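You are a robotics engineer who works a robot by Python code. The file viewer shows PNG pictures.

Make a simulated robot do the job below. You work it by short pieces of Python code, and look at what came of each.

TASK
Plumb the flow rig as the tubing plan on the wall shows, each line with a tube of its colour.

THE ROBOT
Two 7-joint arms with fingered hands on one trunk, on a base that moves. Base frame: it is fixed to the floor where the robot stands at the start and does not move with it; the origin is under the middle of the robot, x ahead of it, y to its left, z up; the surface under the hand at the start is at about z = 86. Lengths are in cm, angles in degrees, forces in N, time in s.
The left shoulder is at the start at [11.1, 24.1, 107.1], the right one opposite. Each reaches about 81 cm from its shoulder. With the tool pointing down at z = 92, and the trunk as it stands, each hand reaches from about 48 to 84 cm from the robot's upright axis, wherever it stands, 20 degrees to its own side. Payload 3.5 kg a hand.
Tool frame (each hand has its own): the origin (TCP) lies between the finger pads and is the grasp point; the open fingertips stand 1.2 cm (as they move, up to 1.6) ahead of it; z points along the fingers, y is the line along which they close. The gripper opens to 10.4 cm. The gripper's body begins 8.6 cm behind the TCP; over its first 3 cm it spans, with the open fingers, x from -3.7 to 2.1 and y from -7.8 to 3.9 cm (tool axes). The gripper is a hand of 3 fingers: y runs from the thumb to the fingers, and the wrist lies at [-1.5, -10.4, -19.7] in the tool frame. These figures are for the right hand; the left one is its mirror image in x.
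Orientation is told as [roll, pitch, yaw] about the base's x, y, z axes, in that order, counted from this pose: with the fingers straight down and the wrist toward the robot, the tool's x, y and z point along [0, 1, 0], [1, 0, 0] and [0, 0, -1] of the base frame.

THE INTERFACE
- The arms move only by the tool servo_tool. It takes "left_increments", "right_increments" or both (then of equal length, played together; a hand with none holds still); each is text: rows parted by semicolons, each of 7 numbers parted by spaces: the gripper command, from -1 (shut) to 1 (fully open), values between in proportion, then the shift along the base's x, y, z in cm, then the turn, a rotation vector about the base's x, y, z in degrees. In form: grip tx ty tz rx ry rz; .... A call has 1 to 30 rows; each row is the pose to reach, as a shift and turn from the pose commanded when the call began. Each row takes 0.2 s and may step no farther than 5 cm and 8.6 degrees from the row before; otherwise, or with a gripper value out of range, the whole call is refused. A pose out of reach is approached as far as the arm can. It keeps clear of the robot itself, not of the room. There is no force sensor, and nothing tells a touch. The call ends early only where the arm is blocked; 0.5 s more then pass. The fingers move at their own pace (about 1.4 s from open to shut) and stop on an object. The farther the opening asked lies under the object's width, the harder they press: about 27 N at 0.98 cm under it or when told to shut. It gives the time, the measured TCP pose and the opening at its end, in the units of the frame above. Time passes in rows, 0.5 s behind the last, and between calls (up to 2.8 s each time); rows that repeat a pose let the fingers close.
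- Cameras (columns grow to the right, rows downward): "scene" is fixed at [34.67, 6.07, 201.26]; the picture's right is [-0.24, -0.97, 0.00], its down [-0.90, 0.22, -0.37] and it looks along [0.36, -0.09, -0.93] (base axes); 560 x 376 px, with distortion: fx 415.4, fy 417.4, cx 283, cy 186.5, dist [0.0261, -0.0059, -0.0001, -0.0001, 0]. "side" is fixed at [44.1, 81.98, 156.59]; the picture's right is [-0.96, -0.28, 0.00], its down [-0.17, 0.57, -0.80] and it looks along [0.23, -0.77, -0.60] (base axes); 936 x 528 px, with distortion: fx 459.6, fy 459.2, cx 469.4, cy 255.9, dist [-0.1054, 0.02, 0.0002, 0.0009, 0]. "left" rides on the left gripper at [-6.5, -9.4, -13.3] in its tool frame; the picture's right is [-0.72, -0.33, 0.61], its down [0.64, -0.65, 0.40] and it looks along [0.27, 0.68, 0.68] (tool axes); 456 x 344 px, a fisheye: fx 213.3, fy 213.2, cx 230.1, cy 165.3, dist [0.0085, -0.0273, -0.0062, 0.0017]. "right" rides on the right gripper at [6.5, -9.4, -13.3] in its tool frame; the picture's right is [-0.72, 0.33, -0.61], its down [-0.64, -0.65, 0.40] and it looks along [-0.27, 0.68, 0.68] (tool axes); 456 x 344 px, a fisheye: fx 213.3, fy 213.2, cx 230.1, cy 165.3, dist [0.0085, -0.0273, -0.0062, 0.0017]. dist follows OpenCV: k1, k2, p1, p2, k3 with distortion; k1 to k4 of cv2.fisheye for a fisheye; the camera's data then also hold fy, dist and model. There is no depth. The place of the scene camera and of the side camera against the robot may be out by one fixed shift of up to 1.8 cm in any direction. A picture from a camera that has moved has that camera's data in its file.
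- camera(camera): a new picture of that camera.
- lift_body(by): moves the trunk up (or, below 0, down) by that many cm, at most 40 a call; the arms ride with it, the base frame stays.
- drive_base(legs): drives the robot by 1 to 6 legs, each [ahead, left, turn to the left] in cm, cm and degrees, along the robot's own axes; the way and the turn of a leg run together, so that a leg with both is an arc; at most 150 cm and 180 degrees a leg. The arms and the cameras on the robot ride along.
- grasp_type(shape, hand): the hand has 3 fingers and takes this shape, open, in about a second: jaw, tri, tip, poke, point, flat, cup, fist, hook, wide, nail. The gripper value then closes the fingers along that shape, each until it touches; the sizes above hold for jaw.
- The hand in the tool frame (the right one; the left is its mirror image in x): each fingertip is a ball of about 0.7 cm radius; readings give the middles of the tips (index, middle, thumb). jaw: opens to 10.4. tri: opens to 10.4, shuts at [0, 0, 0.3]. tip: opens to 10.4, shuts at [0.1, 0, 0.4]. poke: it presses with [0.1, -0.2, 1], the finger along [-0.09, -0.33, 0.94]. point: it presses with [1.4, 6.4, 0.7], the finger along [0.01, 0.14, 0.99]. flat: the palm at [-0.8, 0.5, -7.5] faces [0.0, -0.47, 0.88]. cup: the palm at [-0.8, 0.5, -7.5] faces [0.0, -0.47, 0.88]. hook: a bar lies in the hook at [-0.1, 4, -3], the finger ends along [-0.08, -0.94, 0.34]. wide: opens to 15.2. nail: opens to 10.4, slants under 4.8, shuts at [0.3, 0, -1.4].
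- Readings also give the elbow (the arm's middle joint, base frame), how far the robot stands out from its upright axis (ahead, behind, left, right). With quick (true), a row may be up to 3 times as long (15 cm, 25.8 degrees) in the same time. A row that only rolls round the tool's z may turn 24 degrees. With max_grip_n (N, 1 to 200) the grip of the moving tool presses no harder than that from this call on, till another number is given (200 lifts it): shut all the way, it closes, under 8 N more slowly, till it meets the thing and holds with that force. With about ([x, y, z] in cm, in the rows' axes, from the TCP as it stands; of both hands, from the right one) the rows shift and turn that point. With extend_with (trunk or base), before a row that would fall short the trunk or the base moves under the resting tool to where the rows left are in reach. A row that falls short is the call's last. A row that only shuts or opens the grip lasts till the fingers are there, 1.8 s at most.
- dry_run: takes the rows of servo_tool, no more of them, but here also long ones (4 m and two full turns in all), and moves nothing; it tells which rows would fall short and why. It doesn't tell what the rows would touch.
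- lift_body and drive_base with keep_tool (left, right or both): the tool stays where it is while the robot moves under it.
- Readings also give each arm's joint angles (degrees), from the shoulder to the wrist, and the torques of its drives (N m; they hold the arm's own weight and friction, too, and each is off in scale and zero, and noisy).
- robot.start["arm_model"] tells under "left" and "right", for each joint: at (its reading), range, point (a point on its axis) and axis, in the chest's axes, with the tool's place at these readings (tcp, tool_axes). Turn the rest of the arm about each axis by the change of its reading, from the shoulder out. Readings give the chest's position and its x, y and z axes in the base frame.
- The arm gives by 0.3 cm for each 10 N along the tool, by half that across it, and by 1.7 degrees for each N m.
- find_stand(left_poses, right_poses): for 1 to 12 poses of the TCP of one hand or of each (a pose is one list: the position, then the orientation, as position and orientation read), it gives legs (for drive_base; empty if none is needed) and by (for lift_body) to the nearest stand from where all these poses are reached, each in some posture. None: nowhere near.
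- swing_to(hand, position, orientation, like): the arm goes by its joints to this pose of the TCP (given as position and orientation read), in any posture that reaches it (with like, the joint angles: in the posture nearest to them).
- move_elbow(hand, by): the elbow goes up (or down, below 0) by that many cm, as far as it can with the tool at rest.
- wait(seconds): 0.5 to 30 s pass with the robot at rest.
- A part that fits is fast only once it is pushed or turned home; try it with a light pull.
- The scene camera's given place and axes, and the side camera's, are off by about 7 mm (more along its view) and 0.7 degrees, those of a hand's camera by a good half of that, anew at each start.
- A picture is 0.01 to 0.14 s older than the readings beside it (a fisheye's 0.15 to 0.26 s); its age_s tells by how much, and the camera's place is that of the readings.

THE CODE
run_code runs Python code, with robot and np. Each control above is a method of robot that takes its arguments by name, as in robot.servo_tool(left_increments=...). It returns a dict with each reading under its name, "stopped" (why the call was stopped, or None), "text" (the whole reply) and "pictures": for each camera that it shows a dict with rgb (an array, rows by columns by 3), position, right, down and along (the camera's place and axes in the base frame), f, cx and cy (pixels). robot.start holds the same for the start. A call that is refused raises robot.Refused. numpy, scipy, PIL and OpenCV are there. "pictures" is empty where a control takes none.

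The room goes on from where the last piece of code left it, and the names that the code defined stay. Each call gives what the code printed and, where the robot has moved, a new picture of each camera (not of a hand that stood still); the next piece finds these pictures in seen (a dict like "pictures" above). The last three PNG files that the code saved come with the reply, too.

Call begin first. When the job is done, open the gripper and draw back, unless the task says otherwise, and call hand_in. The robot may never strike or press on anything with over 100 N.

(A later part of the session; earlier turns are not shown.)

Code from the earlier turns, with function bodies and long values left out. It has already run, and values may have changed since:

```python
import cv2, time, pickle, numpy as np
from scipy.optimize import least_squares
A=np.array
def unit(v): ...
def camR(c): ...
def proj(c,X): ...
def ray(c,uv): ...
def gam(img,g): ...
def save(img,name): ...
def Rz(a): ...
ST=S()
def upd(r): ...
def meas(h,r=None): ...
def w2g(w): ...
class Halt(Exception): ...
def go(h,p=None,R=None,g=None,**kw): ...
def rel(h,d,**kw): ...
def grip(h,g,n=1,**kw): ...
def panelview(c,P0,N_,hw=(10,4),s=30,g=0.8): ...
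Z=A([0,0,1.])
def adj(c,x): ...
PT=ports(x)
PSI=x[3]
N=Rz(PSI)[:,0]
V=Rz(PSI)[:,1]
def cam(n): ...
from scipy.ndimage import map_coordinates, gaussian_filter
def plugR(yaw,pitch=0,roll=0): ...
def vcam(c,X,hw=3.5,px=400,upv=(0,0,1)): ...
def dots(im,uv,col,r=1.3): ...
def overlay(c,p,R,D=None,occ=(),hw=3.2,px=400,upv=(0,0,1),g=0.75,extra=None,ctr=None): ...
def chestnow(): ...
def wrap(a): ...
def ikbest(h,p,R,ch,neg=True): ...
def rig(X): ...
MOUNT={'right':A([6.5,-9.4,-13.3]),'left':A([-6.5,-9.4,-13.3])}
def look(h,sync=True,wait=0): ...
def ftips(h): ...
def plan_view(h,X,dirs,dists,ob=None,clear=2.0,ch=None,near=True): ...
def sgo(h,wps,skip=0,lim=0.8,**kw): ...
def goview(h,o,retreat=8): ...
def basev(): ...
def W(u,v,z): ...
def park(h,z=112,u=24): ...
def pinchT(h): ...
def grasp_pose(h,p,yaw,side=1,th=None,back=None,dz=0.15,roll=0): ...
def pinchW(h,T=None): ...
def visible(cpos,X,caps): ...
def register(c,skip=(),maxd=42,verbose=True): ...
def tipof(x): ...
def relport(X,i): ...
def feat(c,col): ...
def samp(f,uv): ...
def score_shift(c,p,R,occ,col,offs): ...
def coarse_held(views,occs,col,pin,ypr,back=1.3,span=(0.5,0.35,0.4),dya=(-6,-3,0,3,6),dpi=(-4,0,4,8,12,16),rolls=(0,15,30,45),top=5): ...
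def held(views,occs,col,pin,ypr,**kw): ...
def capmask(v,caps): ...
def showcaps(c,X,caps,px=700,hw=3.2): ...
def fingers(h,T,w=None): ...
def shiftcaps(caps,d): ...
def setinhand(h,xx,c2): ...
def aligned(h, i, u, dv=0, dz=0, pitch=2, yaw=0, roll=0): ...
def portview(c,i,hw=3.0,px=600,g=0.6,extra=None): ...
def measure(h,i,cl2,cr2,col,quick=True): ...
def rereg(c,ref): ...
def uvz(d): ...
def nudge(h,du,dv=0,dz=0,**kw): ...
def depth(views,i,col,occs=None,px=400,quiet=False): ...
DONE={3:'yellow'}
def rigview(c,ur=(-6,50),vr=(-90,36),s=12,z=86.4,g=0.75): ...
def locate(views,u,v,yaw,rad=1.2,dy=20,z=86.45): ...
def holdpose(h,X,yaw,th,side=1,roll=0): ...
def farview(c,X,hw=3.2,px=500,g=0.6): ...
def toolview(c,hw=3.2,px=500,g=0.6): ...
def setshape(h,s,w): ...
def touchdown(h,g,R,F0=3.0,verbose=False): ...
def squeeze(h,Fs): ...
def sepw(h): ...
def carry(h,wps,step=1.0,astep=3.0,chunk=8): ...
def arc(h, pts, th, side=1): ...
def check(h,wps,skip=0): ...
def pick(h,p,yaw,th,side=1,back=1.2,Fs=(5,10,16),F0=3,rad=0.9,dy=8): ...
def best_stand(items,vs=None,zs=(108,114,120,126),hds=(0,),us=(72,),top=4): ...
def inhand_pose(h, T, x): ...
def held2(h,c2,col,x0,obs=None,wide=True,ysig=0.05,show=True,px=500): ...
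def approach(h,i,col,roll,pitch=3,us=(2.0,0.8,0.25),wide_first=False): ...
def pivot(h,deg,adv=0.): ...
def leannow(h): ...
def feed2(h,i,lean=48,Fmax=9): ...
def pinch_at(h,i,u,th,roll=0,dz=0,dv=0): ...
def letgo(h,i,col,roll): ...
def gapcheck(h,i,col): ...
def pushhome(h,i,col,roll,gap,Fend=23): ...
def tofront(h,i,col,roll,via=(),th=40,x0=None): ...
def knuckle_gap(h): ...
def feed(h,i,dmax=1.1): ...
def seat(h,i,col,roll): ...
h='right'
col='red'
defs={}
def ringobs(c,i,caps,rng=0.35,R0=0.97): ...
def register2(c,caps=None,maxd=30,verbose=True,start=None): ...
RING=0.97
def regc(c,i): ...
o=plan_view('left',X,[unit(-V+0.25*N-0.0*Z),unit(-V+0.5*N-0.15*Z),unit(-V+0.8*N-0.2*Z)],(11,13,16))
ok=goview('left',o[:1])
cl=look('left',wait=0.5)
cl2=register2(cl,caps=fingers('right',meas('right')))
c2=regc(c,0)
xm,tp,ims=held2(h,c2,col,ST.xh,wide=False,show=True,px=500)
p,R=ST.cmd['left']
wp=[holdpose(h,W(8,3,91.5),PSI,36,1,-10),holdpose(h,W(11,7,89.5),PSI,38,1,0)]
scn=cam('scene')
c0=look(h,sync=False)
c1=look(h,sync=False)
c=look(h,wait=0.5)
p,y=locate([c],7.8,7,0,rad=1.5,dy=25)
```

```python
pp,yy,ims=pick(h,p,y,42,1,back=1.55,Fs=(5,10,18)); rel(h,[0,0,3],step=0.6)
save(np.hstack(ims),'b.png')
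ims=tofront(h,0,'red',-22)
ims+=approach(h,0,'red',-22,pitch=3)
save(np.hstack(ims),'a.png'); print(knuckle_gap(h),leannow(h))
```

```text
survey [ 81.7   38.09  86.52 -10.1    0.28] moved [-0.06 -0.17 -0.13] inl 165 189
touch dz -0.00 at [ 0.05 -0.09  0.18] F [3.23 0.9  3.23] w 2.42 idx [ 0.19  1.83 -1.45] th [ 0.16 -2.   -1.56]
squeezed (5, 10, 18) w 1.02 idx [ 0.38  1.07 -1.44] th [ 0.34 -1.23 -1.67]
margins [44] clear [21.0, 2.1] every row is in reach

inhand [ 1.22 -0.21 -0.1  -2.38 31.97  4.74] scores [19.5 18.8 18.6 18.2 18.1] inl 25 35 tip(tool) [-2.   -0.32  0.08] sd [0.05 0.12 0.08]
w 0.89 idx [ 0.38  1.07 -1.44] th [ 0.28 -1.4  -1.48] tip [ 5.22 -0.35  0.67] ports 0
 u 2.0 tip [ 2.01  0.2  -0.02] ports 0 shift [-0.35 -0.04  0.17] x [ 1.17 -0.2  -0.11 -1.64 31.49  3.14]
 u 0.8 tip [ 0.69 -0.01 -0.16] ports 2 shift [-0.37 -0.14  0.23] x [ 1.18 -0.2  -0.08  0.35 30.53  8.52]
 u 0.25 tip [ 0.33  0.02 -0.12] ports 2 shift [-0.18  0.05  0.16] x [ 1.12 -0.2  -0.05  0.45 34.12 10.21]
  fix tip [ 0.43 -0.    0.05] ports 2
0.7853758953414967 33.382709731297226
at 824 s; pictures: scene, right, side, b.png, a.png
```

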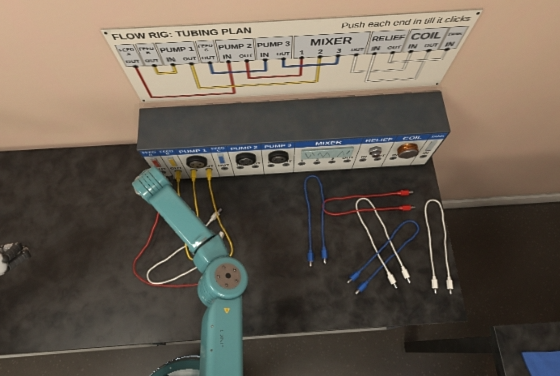

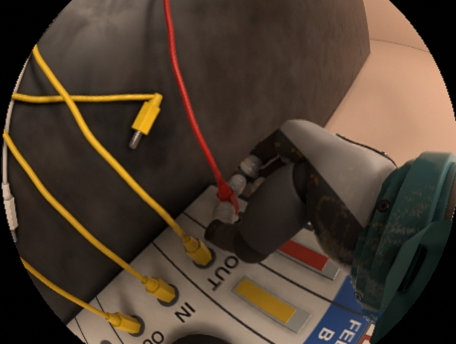

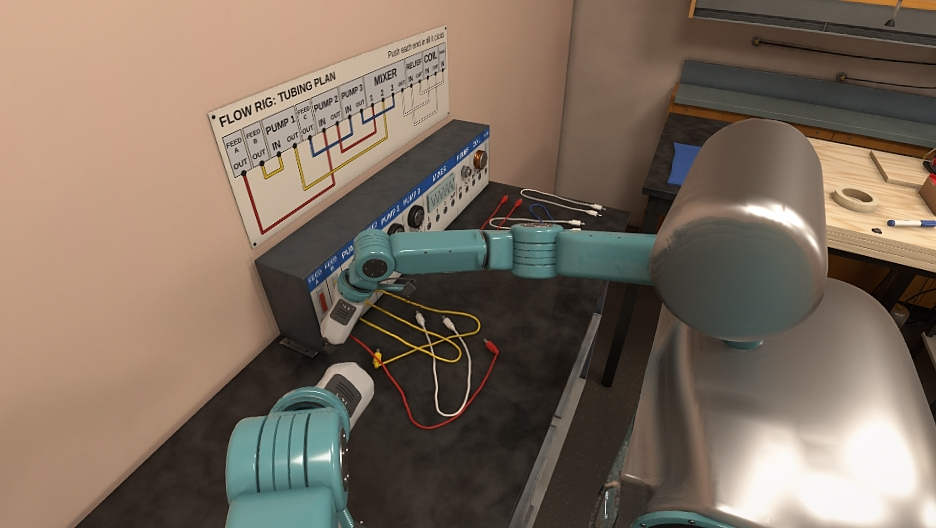

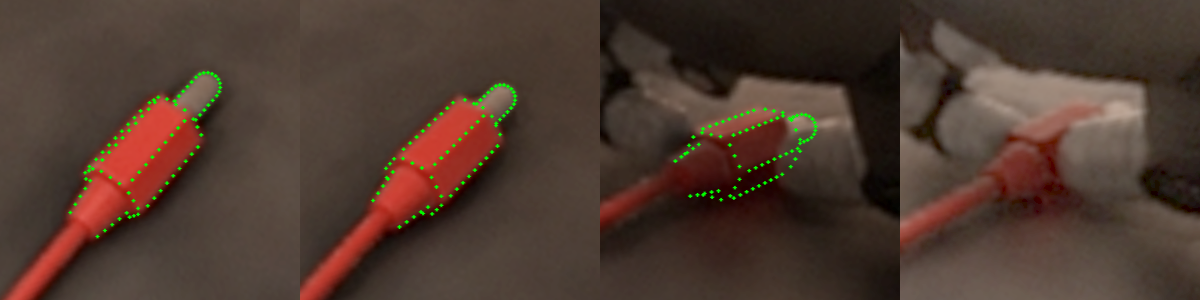

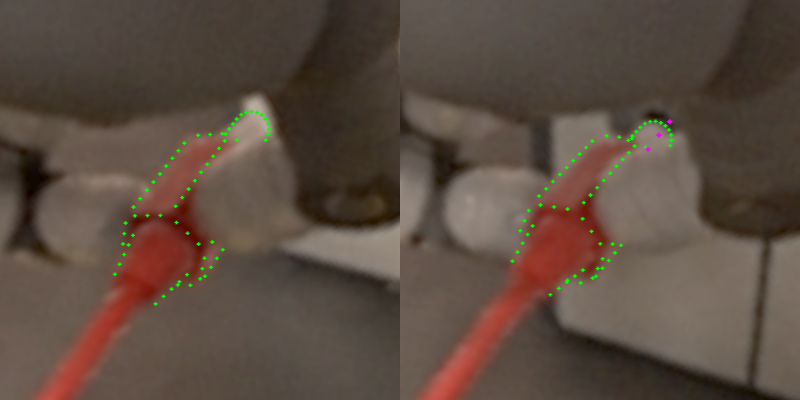

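```python
def ringview(c2,i,hw=2.2,px=700,g=0.5,pose=None,nb=(0,)):
    v=vcam(c2,PT[i]-0.6*N,hw,px); im=gam(v['rgb'],g).copy(); an=np.radians(np.arange(0,360,12)); dd=np.cos(an)[:,None]*V+np.sin(an)[:,None]*Z
    for k in nb:
        dots(im,proj(v,PT[i+k]+dd*1.02),(0,255,255),1.2); dots(im,proj(v,PT[i+k]+dd[::2]*0.33),(255,0,255),1.2)
    if pose is not None:
        p,R=pose; t=p+R[:,0]*1.5; dots(im,proj(v,t+(np.cos(an)[:,None]*R[:,1]+np.sin(an)[:,None]*R[:,2])[::2]*0.3),(0,255,0),1.2)
    return im
c=look(h,sync=False); c2=register2(c); 
xm,tp,ims=held2(h,c2,col,ST.xh,wide=False,show=True,px=500); print(relport(tp,0))
pose=inhand_pose(h,(c2['T'][0]+c2['shift'],c2['T'][1]),xm)
save(np.hstack([ringview(c2,0,pose=pose),farview(c2,PT[0]-0.6*N,2.2,700,0.5)]),'a.png')
s=50
P0=PT[2]+2*Z
im=panelview(c2,P0,N,(12,6),s,0.7).copy()
for i in range(6):
    d=PT[i]-P0; x=(12-d@V)*s; y=(6-d[2])*s
    cv2.circle(im,(int(x*8),int(y*8)),int(1.02*s*8),(0,255,0),1,cv2.LINE_AA,3); cv2.drawMarker(im,(int(x),int(y)),(0,255,0),cv2.MARKER_CROSS,8,1)
save(im,'b.png')
```

```text
register2 {3: 11, 4: 10} shift uvz [-0.4  -0.04  0.1 ] rot [-0.01 -0.02  0.01] R 1.025 rms 0.011
inhand [ 1.07 -0.21  0.    0.2  35.4   9.89] scores [22.4 21.9 21.7 21.2 20.5] inl 27 41 tip(tool) [-1.85 -0.2   0.04] sd [0.02 0.03 0.05]
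[0.44 0.01 0.05]
at 824 s; pictures: a.png, b.png
```

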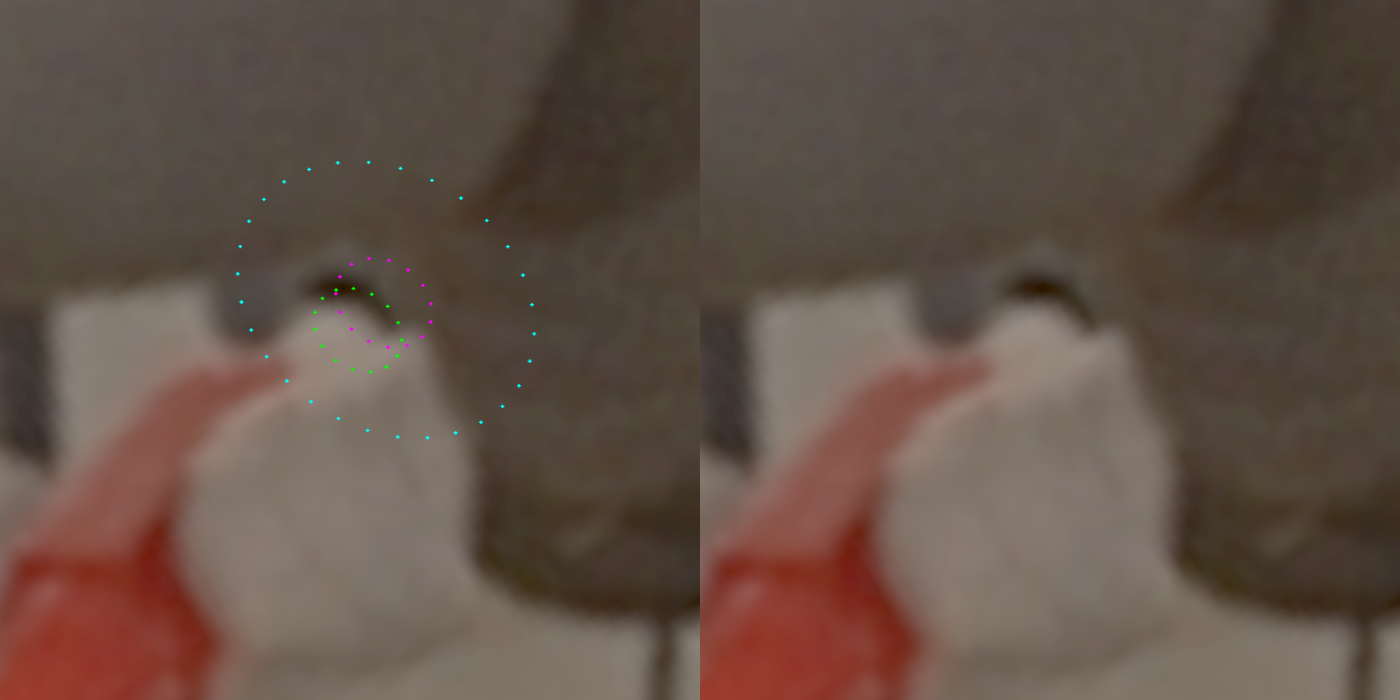

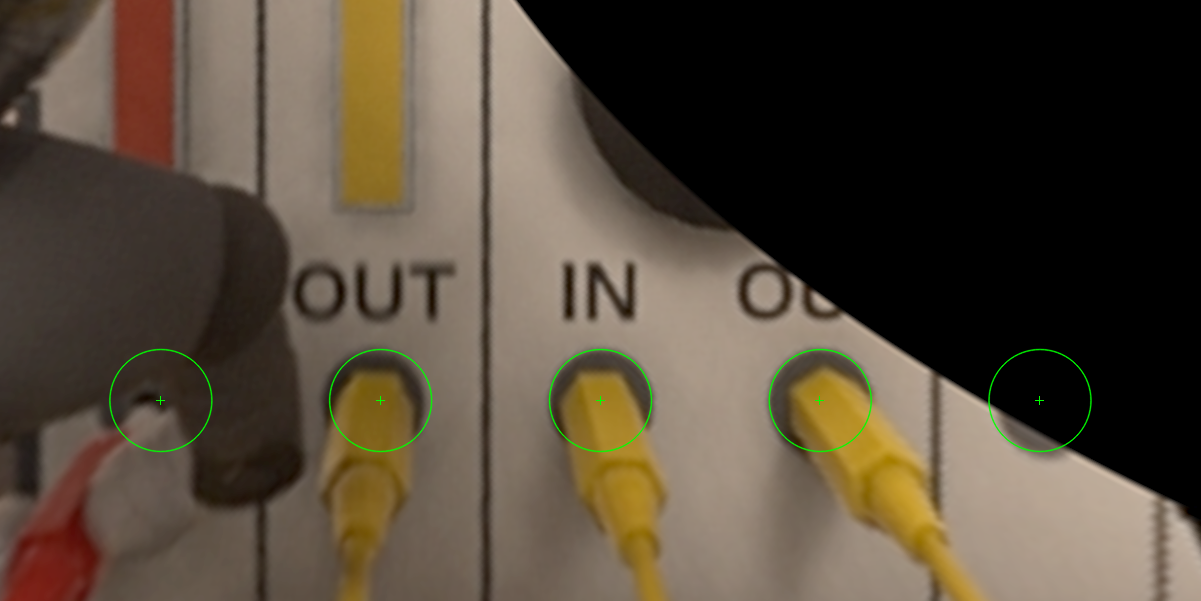

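```python
src='''
DIV=[0,1,3,4,6,8,12,14,16]
def lineobs(c,i,caps,rng=0.4):
    P=(PT[i]+PT[i+1])/2; zs=np.arange(-4.5,6.1,0.7); ts=np.arange(-rng-0.3,rng+0.3001,0.025); X=P+zs[:,None,None]*Z+ts[None,:,None]*V
    uv=proj(c,X.reshape(-1,3)); f=c['rgb'].astype(np.float32)
    col=np.stack([map_coordinates(f[...,k],[uv[:,1],uv[:,0]],order=3,mode='constant',prefilter=False) for k in range(3)],-1).reshape(len(zs),len(ts),3); g=col.mean(2); out=[]
    for a in range(len(zs)):
        if caps and visible(c['position'],P+zs[a]*Z-0.05*N,caps)<0.05: continue
        j=12+np.argmin(g[a,12:-12]); l=g[a,j-12:j-9].mean(); r=g[a,j+10:j+13].mean(); m=g[a,j]
        if min(l,r)<50 or abs(l-r)>0.12*max(l,r) or m>0.8*min(l,r) or j in(12,len(ts)-13): continue
        cc=col[a,j-12:j+13].mean(0)
        if (cc.max()-cc.min())/cc.max()>0.35: continue
        w=np.clip((l+r)/2-g[a,j-9:j+10]-0.4*((l+r)/2-m),0,None); t=(w*ts[j-9:j+10]).sum()/w.sum()
        out.append((i,proj(c,P+zs[a]*Z+t*V)))
    return out
def register2(c,caps=None,maxd=26,verbose=True,start=None):
    if caps is None: caps=fingers(c['name'],c['T']) if 'T' in c else []
    x=np.zeros(7); x[6]=RING
    if start is not None: x[:3]=camR(c).T@start
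    for it,rng in enumerate((0.45,0.25,0.18)):
        cur=adj(c,x[:6]); obs=[]; lo=[]; cs=shiftcaps(caps,cur['position']-c['position'])
        for i in range(18):
            if np.linalg.norm(c['position']-PT[i])>maxd: continue
            o=ringobs(cur,i,[(a,b,r*0.8) for a,b,r in cs],rng,x[6])
            if len(o)>=5: obs+=o
            if i in DIV:
                o=lineobs(cur,i,[(a,b,r*0.8) for a,b,r in cs],rng)
                if len(o)>=3: lo+=o
        if len(obs)<8:
            if verbose: print('register2: no rings')
            d=dict(c); d['nport']=0; return d
        n=len(obs); idx=A([o[0] for o in obs+lo]); uv=A([o[1] for o in obs+lo]); rc=ray(c,uv)@camR(c)
        def rs(x):
            cc=adj(c,x[:6]); r=rc@camR(cc).T; t=((PT[idx]-cc['position'])@N)/(r@N); P=cc['position']+r*t[:,None]-PT[idx]
            return np.r_[(np.linalg.norm(P[:n],axis=1)-x[6])/0.05,(P[n:]@V+2.2)/0.05,x[:3]/0.12,x[3:6]/0.1,(x[6]-RING)/0.01]
        so=least_squares(rs,x,loss='soft_l1',f_scale=1.0,max_nfev=20); x=so.x
    cur=adj(c,x[:6]); cur['nport']=len(set(idx[:n]))+len(set(idx[n:])); cur['shift']=cur['position']-c['position']
    if verbose: print('register2 rings',{int(i)+1:int((idx[:n]==i).sum()) for i in sorted(set(idx[:n]))},'lines',{int(i)+1:(int((idx[n:]==i).sum()),round(float(np.median(so.fun[n:-7][idx[n:]==i])*0.05),2)) for i in sorted(set(idx[n:]))},'shift uvz',uvz(cur['shift']),'rot',x[3:6],'R %.3f'%x[6],'rms %.3f'%(np.median(np.abs(so.fun[:-7]))*0.05*1.48))
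    return cur
'''
open('lib34.py','w').write(src); exec(src)
for k in ('cr2','cl2','cr0'):
    v=globals()[k]
    if 'T' in v: register(v,skip=DONE); register2(v,caps=[])
c2=register2(c); 
xm,tp,ims=held2(h,c2,col,ST.xh,wide=False,show=True,px=500); print(relport(tp,0))
pose=inhand_pose(h,(c2['T'][0]+c2['shift'],c2['T'][1]),xm)
save(np.hstack([ringview(c2,0,pose=pose),farview(c2,PT[0]-0.6*N,2.2,700,0.5)]),'a.png')
```

```text
register right [5, 6] shift uvz [-0.04 -0.01 -0.02] rot [-0.    0.01  0.01] rms 0.02
register2 rings {5: 36, 6: 36} lines {2: (3, -0.04), 4: (14, 0.01), 5: (13, 0.02), 7: (4, 0.04)} shift uvz [-0.13  0.03  0.05] rot [-0.01 -0.03 -0.04] R 1.027 rms 0.028
register: no ports
register2: no rings
register right [7, 8, 9, 10] shift uvz [-0.26 -0.19  0.09] rot [ 0.03  0.01 -0.02] rms 0.19
register2: no rings
register2 rings {3: 10, 4: 9} lines {1: (4, 0.0), 2: (15, 0.0), 4: (3, -0.01), 5: (4, -0.01)} shift uvz [-0.07 -0.16 -0.11] rot [-0.   -0.    0.02] R 1.032 rms 0.008
inhand [ 1.05 -0.21  0.01  0.26 35.09 12.49] scores [22.3 22.2 21.9 21.4 20.5] inl 31 40 tip(tool) [-1.84 -0.19  0.01] sd [0.03 0.04 0.06]
[ 0.12 -0.09 -0.15]
at 824 s; pictures: a.png
```

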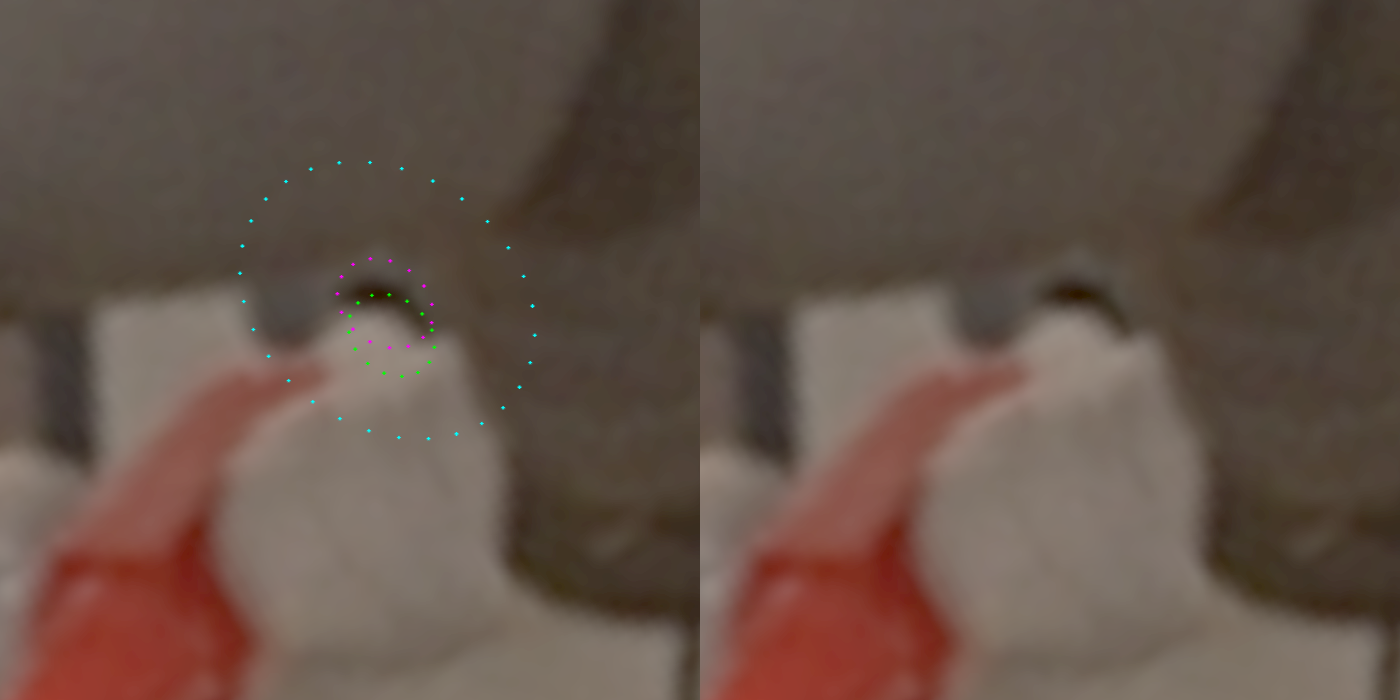

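```python
src='''
def regc(c,i):
    c1=register(c,skip=DONE,verbose=False)
    c2=register2(c,verbose=False,start=c1.get('shift',ST.off*0.5))
    if c2['nport']<3 and c1['nport']>=2: c2=c1
    if c2['nport']==0:
        c2=dict(c); c2['shift']=ST.off.copy(); c2['position']=c['position']+ST.off; c2['nport']=0
    return c2
'''
open('lib35.py','w').write(src+'\n'+'#ringview defined in session'); exec(src)
nudge(h,-0.15,0.07,0.11); c=look(h,sync=False,wait=0.5); c2=regc(c,0)
xm,tp,ims=held2(h,c2,col,ST.xh,wide=False,show=True,px=500); e=relport(tp,0); print(e)
pose=inhand_pose(h,(c2['T'][0]+c2['shift'],c2['T'][1]),xm)
save(np.hstack([ringview(c2,0,pose=pose),farview(c2,PT[0]-0.6*N,2.2,700,0.5)]),'b.png')
ST.e=A([e[0],e[1]*0.6,e[2]*0.5])
g=seat(h,0,'red',-22); print(g,DONE)
```

```text
inhand [ 1.16 -0.21 -0.04  0.73 32.51 14.87] scores [24.4 24.2 23.3 22.8 22.7] inl 27 47 tip(tool) [-1.97 -0.17  0.01] sd [0.01 0.05 0.02]
[-0.05 -0.12  0.14]
  feed [(-0.09, 0.2), (0.19, 1.4), (0.34, 2.6), (0.64, 2.8), (0.61, 1.8), (0.56, 3.2), (0.68, 8.3), (0.77, 11.3)] F [-11.27  -3.16  -2.29] m [ 0.92 -0.12 -0.05] lean 43 w 0.88 idx [ 0.29  1.2  -1.36] th [ 0.57 -1.31 -1.65] True
port 1 gap 0.84 roll 54 score 22 [0.76, 0.84, 0.76]
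  push w 0.50 [(0.15, -0.0), (0.46, 0.4), (0.63, 2.4), (0.72, 4.8), (0.84, 7.9), (0.99, 10.2), (1.04, 8.0), (1.4, 9.2), (1.44, 13.6), (1.48, 21.0), (1.54, 23.2)] F [-23.16  -3.78   0.45] w 0.87 idx [ 0.37  0.88 -1.66] th [ 0.5  -1.21 -1.71]
port 1 gap 0.10 roll 6 score 24 [-0.04, 0.06, -0.0]
0.09999999999999981 {3: 'yellow', 2: 'yellow', 1: 'yellow', 0: 'red'}
at 860 s; pictures: scene, right, side, b.png, a.png
```

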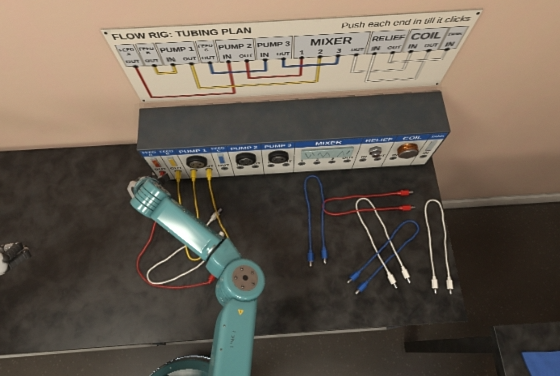

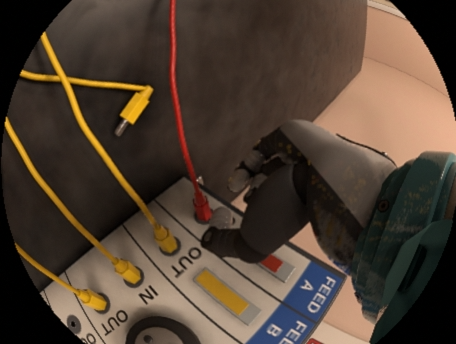

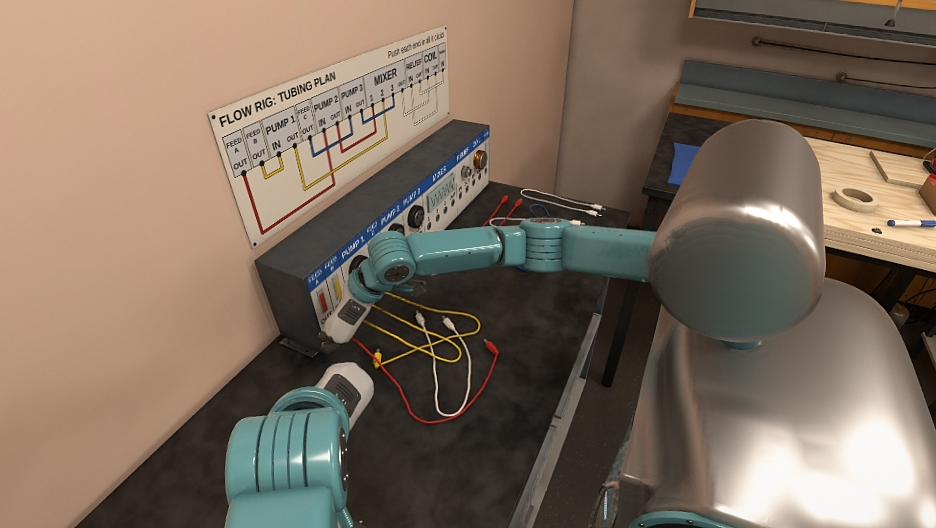

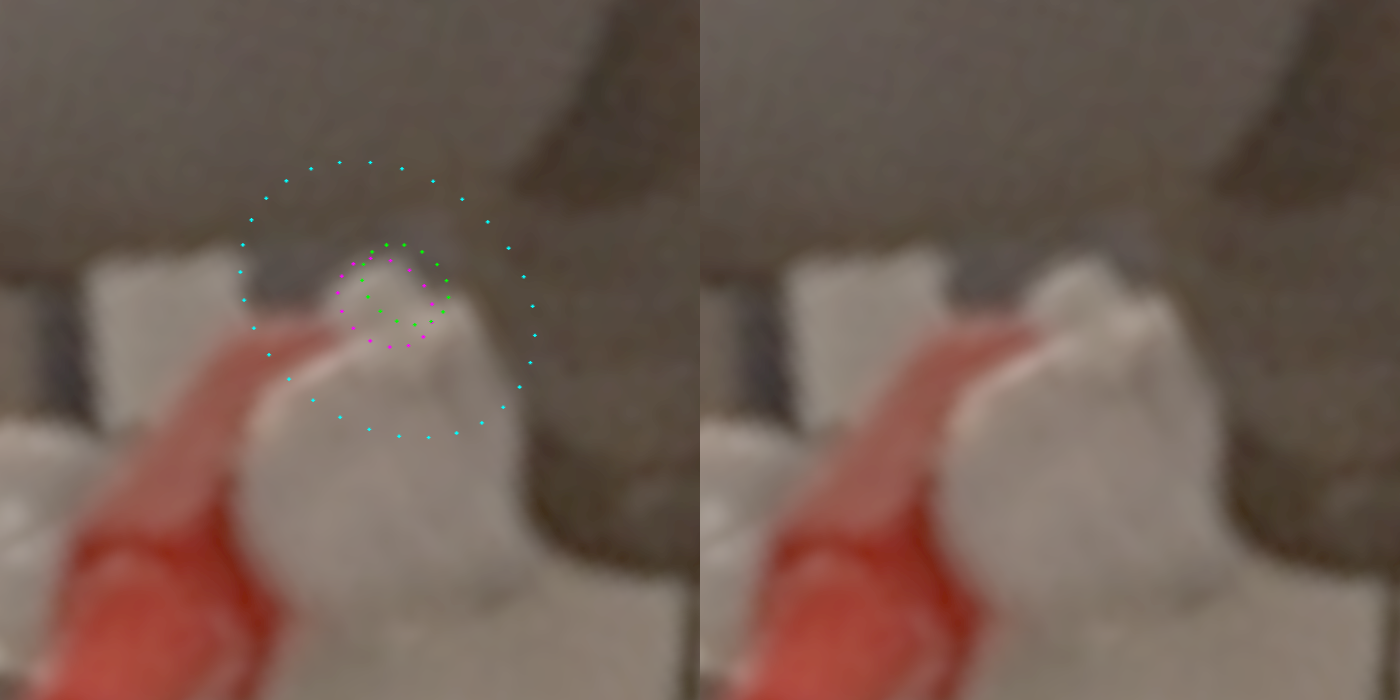

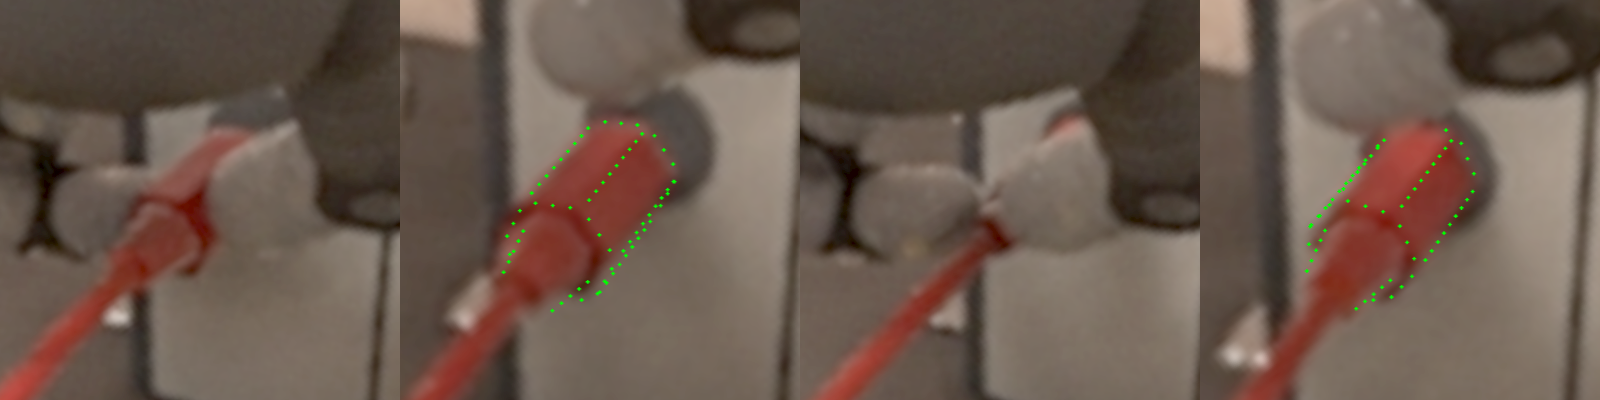

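```python
nudge(h,-6,0,5); park(h)
X=PT[1]-1.2*N
o=plan_view('left',X,[unit(-V*0.35+0.25*N-Z),unit(-V*0.6+0.3*N-Z),unit(-V+0.5*N-0.6*Z)],(14,16,19))
for t in o[:3]: print(round(t[0],1),rig(t[1]),t[3])
ok=goview('left',o)
cl=look('left',wait=0.5); cl2=regc(cl,0); print(cl2['nport'],uvz(cl2['shift']))
ims=[]
for i in range(4): ims+=depth([cl2],i,DONE[i])[1]
save(np.hstack(ims),'a.png'); save(farview(cl2,(PT[1]+PT[2])/2-1.2*N,9,900),'b.png')
```

```text
-4.6 [  9.47 -10.65  97.54] {'di': 2, 'D': 14, 'px': (120, 90), 'mg': 27, 'sep': 16.2, 'env': 4.1, 'rot': 114}
-5.2 [  7.29 -10.85  99.69] {'di': 2, 'D': 14, 'px': (120, 90), 'mg': 23, 'sep': 14.9, 'env': 3.1, 'rot': 100}
-5.4 [  7.19 -10.79  96.69] {'di': 2, 'D': 14, 'px': (170, 90), 'mg': 26, 'sep': 17.2, 'env': 3.4, 'rot': 123}
view {'di': 2, 'D': 14, 'px': (120, 90), 'mg': 27, 'sep': 16.2, 'env': 4.1, 'rot': 114}
6 [-0.13  0.03 -0.26]
port 1 gap -0.00 roll 54 score 19 [0.04, -0.02, 0.02]
port 2 gap 0.06 roll 6 score 28 [0.06, 0.06, 0.06]
port 3 gap 0.04 roll 0 score 26 [0.06, 0.04, 0.04]
port 4 gap 0.06 roll 18 score 26 [-0.06, 0.08, 0.08]
at 870 s; pictures: scene, right, left, side, a.png, b.png
```

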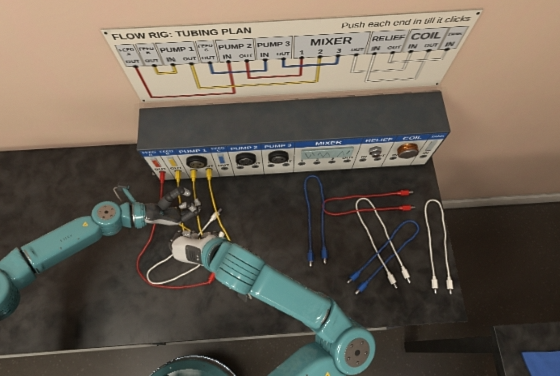

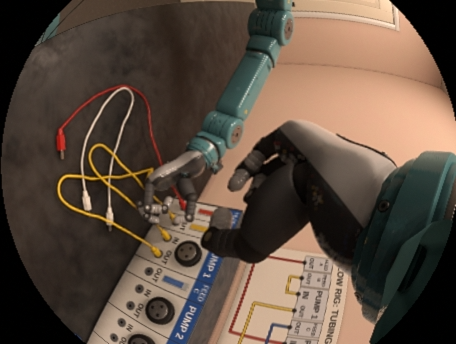

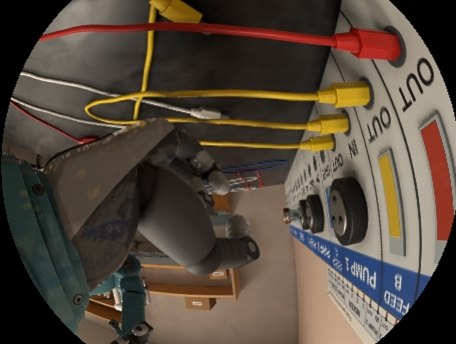

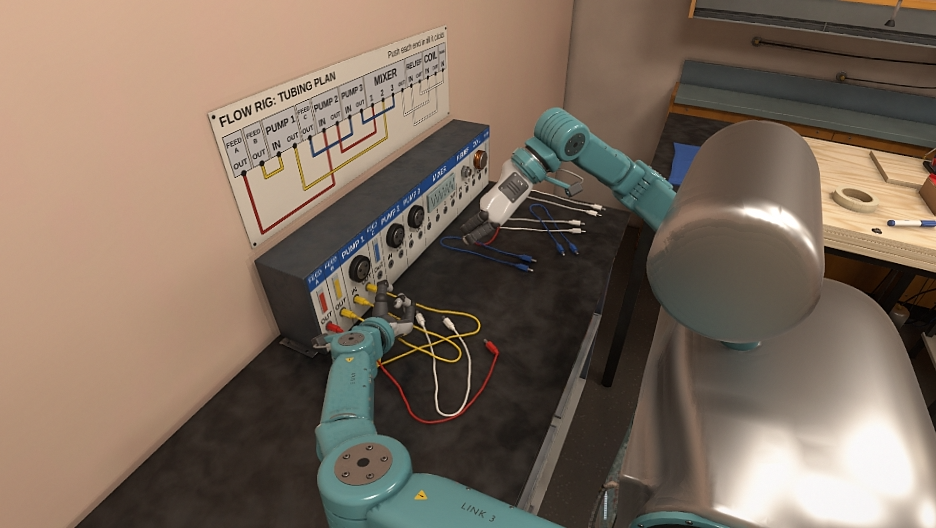

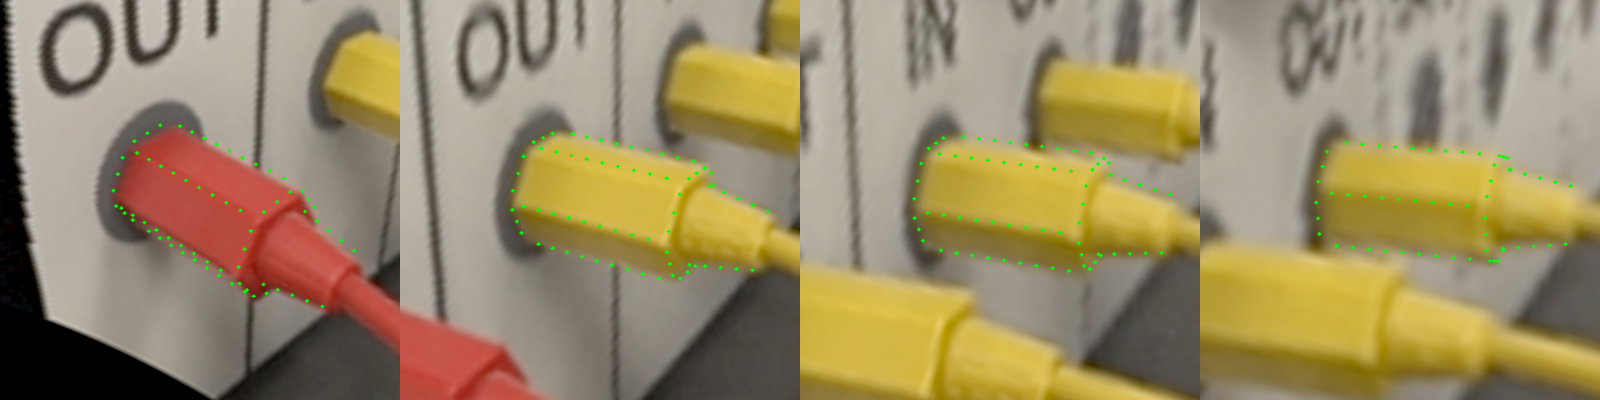

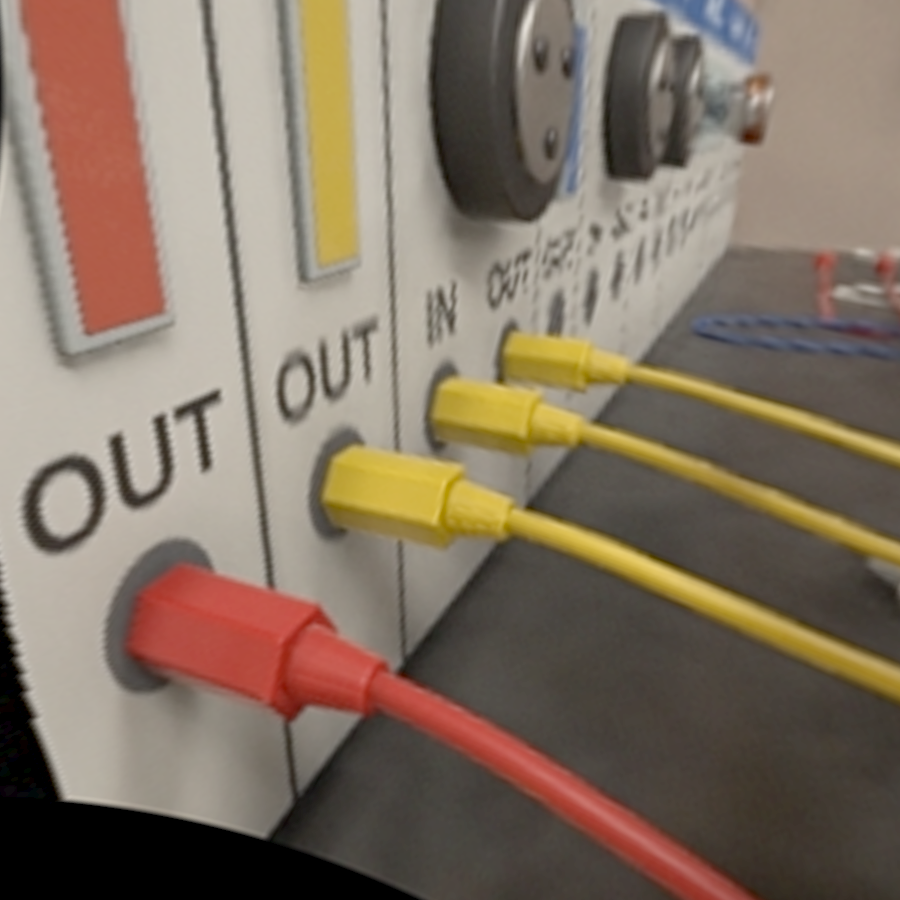

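```python
rel('left',Z*7-3*N); park('left')
p,R=ST.cmd['right']
scn=cam('scene'); save(rigview(scn),'a.png')
c=look('right',wait=0.5); save(rigview(c,(-2,44),(-36,14),20),'b.png')
```

```text
at 876 s; pictures: scene, left, side, a.png, b.png
```

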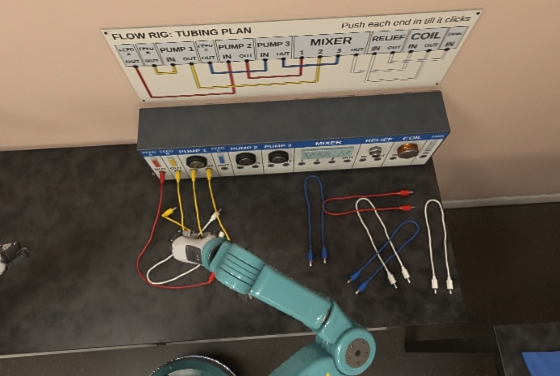

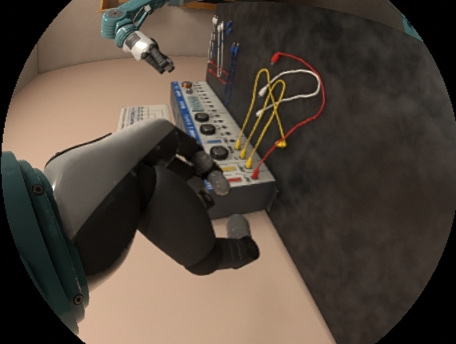

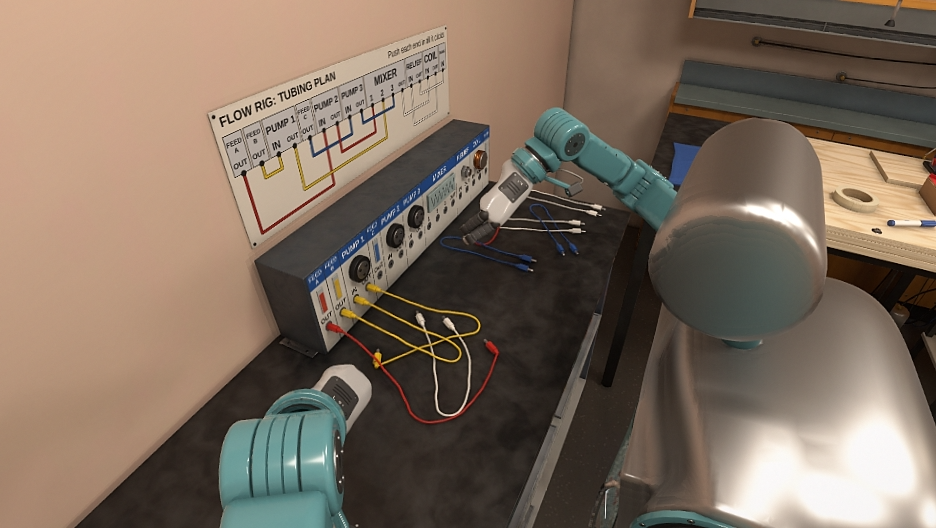

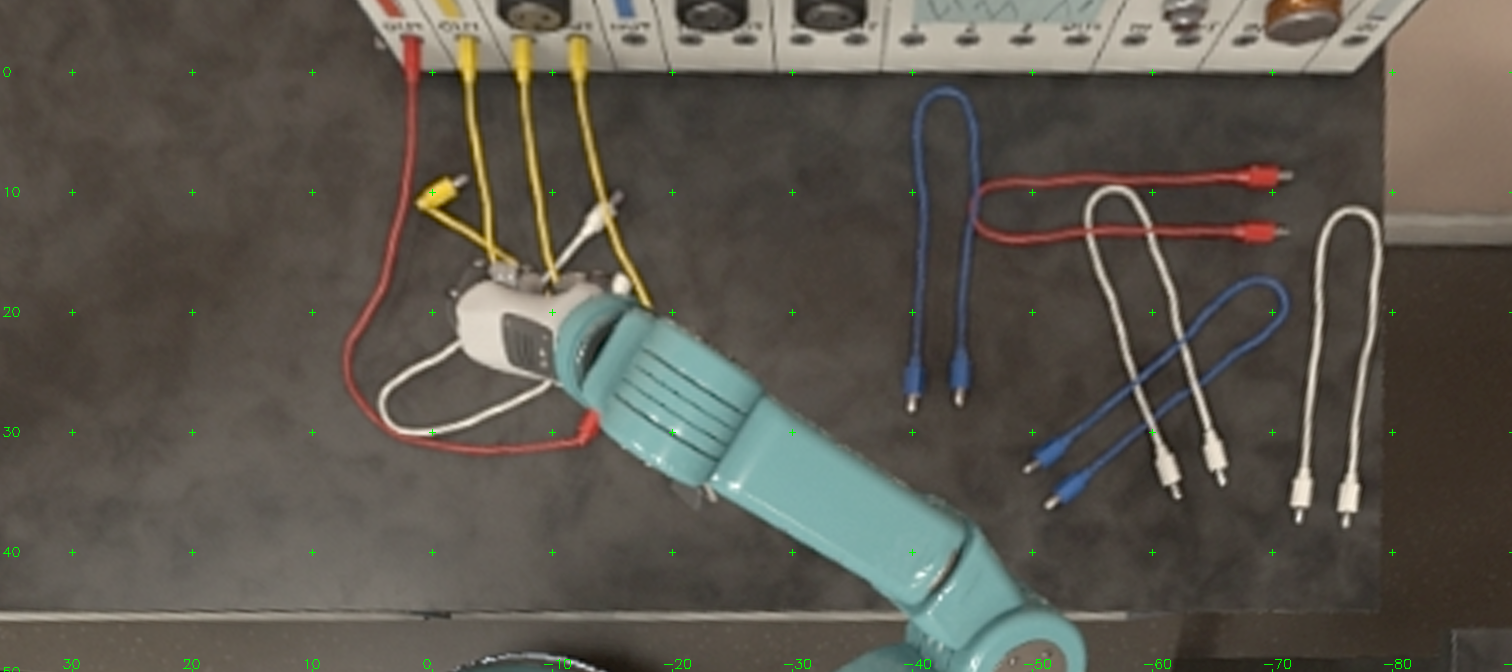

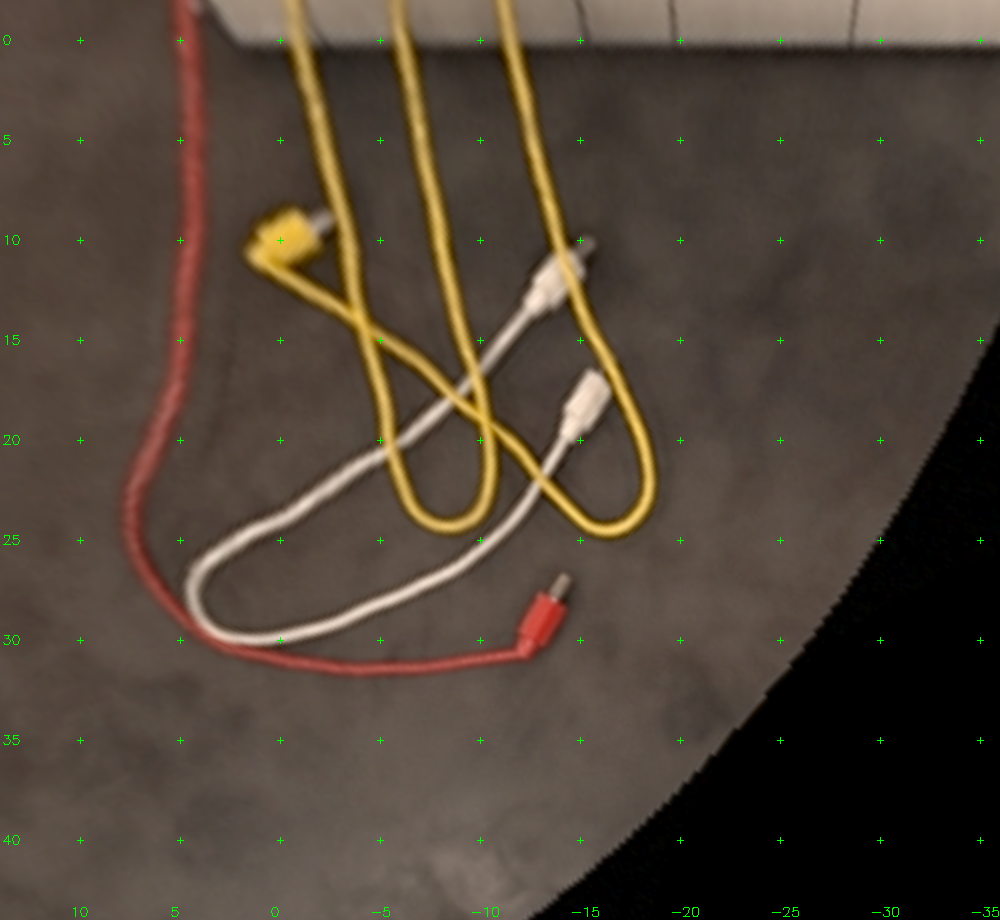

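```python
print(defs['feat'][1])
src='''
def colscore(rgb,col):
    f=rgb.astype(float); r,g,b=f[...,0],f[...,1],f[...,2]; s=r+g+b+30
    if col=='red': return np.clip((r-1.35*g-10)/40,0,1)
    if col=='yellow': return np.clip((np.minimum(r,g*1.15)-1.5*b-5)/40,0,1)
    if col=='blue': return np.clip((b-r*1.0)/25,0,1)
    return np.clip((np.minimum(np.minimum(r,g),b)-95)/50,0,1)
def tubeloc(c,u,v,yaw,col,z=86.12,rng=1.5,L=1.6):
    P=W(u,v,z); y=PSI+yaw
    for it in range(2):
        d=Rz(y)[:,0]; l=Rz(y)[:,1]; ss=np.linspace(-L,L,9); ts=np.arange(-rng,rng+.01,0.04)
        X=P+ss[:,None,None]*d+ts[None,:,None]*l; uv=proj(c,X.reshape(-1,3)).astype(np.float32)
        im=cv2.remap(c['rgb'],uv[:,0].reshape(9,-1),uv[:,1].reshape(9,-1),cv2.INTER_LINEAR); w=colscore(im,col)*np.exp(-0.5*(ts/rng)**2)
        ok=w.sum(1)>2
        if ok.sum()<4: print('tube not seen'); raise Halt()
        t=(w*ts).sum(1)[ok]/w.sum(1)[ok]; k,b=np.polyfit(ss[ok],t,1); P=P+b*l; y+=np.degrees(np.arctan(k)); rng=0.7
    print('tube',rig(P)[:2],round(wrap(y-PSI),1),'n',ok.sum()); return P,y
def tubeview(c,P,y,px=300,hw=4):
    v=vcam(c,P,hw,px); im=gam(v['rgb'],0.6).copy(); dots(im,proj(v,P+np.linspace(-2,2,5)[:,None]*Rz(y)[:,0]),(0,255,0),1.5); return im
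def pinchtube(h,u,v,yaw,col,side=1,th=0,w=2.0,F=(6,),z=86.12):
    setshape(h,'nail',w); P=W(u,v,86.5); g,R=grasp_pose(h,P,PSI+yaw,side,th,0,dz=0.12); cdir=R@MOUNT[h]; cdir[2]=0; cdir=unit(cdir)
    sgo(h,[(g+Z*12,R),(g+Z*6-cdir*3,R)]); c=look(h,wait=0.5)
    P,y=tubeloc(c,u,v,yaw,col,z); ims=[tubeview(c,P,y)]
    g,R=grasp_pose(h,A([P[0],P[1],86.5]),y,side,th,0,dz=0.12)
    touchdown(h,g,R,3); c0=look(h,sync=False); squeeze(h,F); c1=look(h,sync=False)
    ST.pick=(P,y,th,side)
    return ims+[toolview(c0,3,300,0.55),toolview(c1,3,300,0.55)]
def reach(h,pts,th=0,side=1):
    ch=chestnow(); return [round(float(ikbest(h,*holdpose(h,W(*q[:3]),PSI+q[3],th,side),ch)[1])) for q in pts]
'''
open('lib36.py','w').write(src); exec(src)
print(basev(),chestnow()[0] if isinstance(chestnow(),tuple) else '')
for hh in ('left','right'):
    for sd_ in (1,-1):
        print(hh,sd_,reach(hh,[(24.3,0.5,86.6,-62),(28,12,92,-70),(28,25,92,-80),(28,36,87,-85)],0,sd_))
```

```text
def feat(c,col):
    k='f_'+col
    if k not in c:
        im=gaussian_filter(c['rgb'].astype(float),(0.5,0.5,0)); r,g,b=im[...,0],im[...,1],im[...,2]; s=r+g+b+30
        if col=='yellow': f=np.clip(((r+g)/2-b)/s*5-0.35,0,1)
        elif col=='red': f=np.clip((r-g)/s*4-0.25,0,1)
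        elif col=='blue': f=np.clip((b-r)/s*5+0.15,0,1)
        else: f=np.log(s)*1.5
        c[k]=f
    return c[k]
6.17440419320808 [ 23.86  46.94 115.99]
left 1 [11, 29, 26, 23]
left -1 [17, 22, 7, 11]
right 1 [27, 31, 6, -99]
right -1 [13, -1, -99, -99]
at 876 s; pictures: none, as the robot has not moved
```

```python
sgo('right',[(W(26,-30,112),ST.cmd['right'][1])])
ims=pinchtube('left',24.0,-0.3,-60,'white',side=1)
rel('left',Z*2,step=0.6); c=look('left',sync=False,wait=0.5); ims.append(toolview(c,3,300,0.55)); print(ftips('left'))
save(np.hstack(ims),'a.png')
```

```text
tube [23.81 -0.19] -60.4 n 9
touch dz -0.00 at [-0.05 -0.13  0.19] F [-0.3  -0.04  3.11] w 1.99 idx [-0.31  1.72 -1.4 ] th [-0.17 -1.77 -1.55]
squeezed (6,) w 0.02 idx [-0.44  0.44 -1.23] th [-0.13 -0.97 -1.37]
w 0.02 idx [-0.44  0.44 -1.23] th [-0.16 -0.77 -1.38]
at 891 s; pictures: scene, right, left, side, a.png
```

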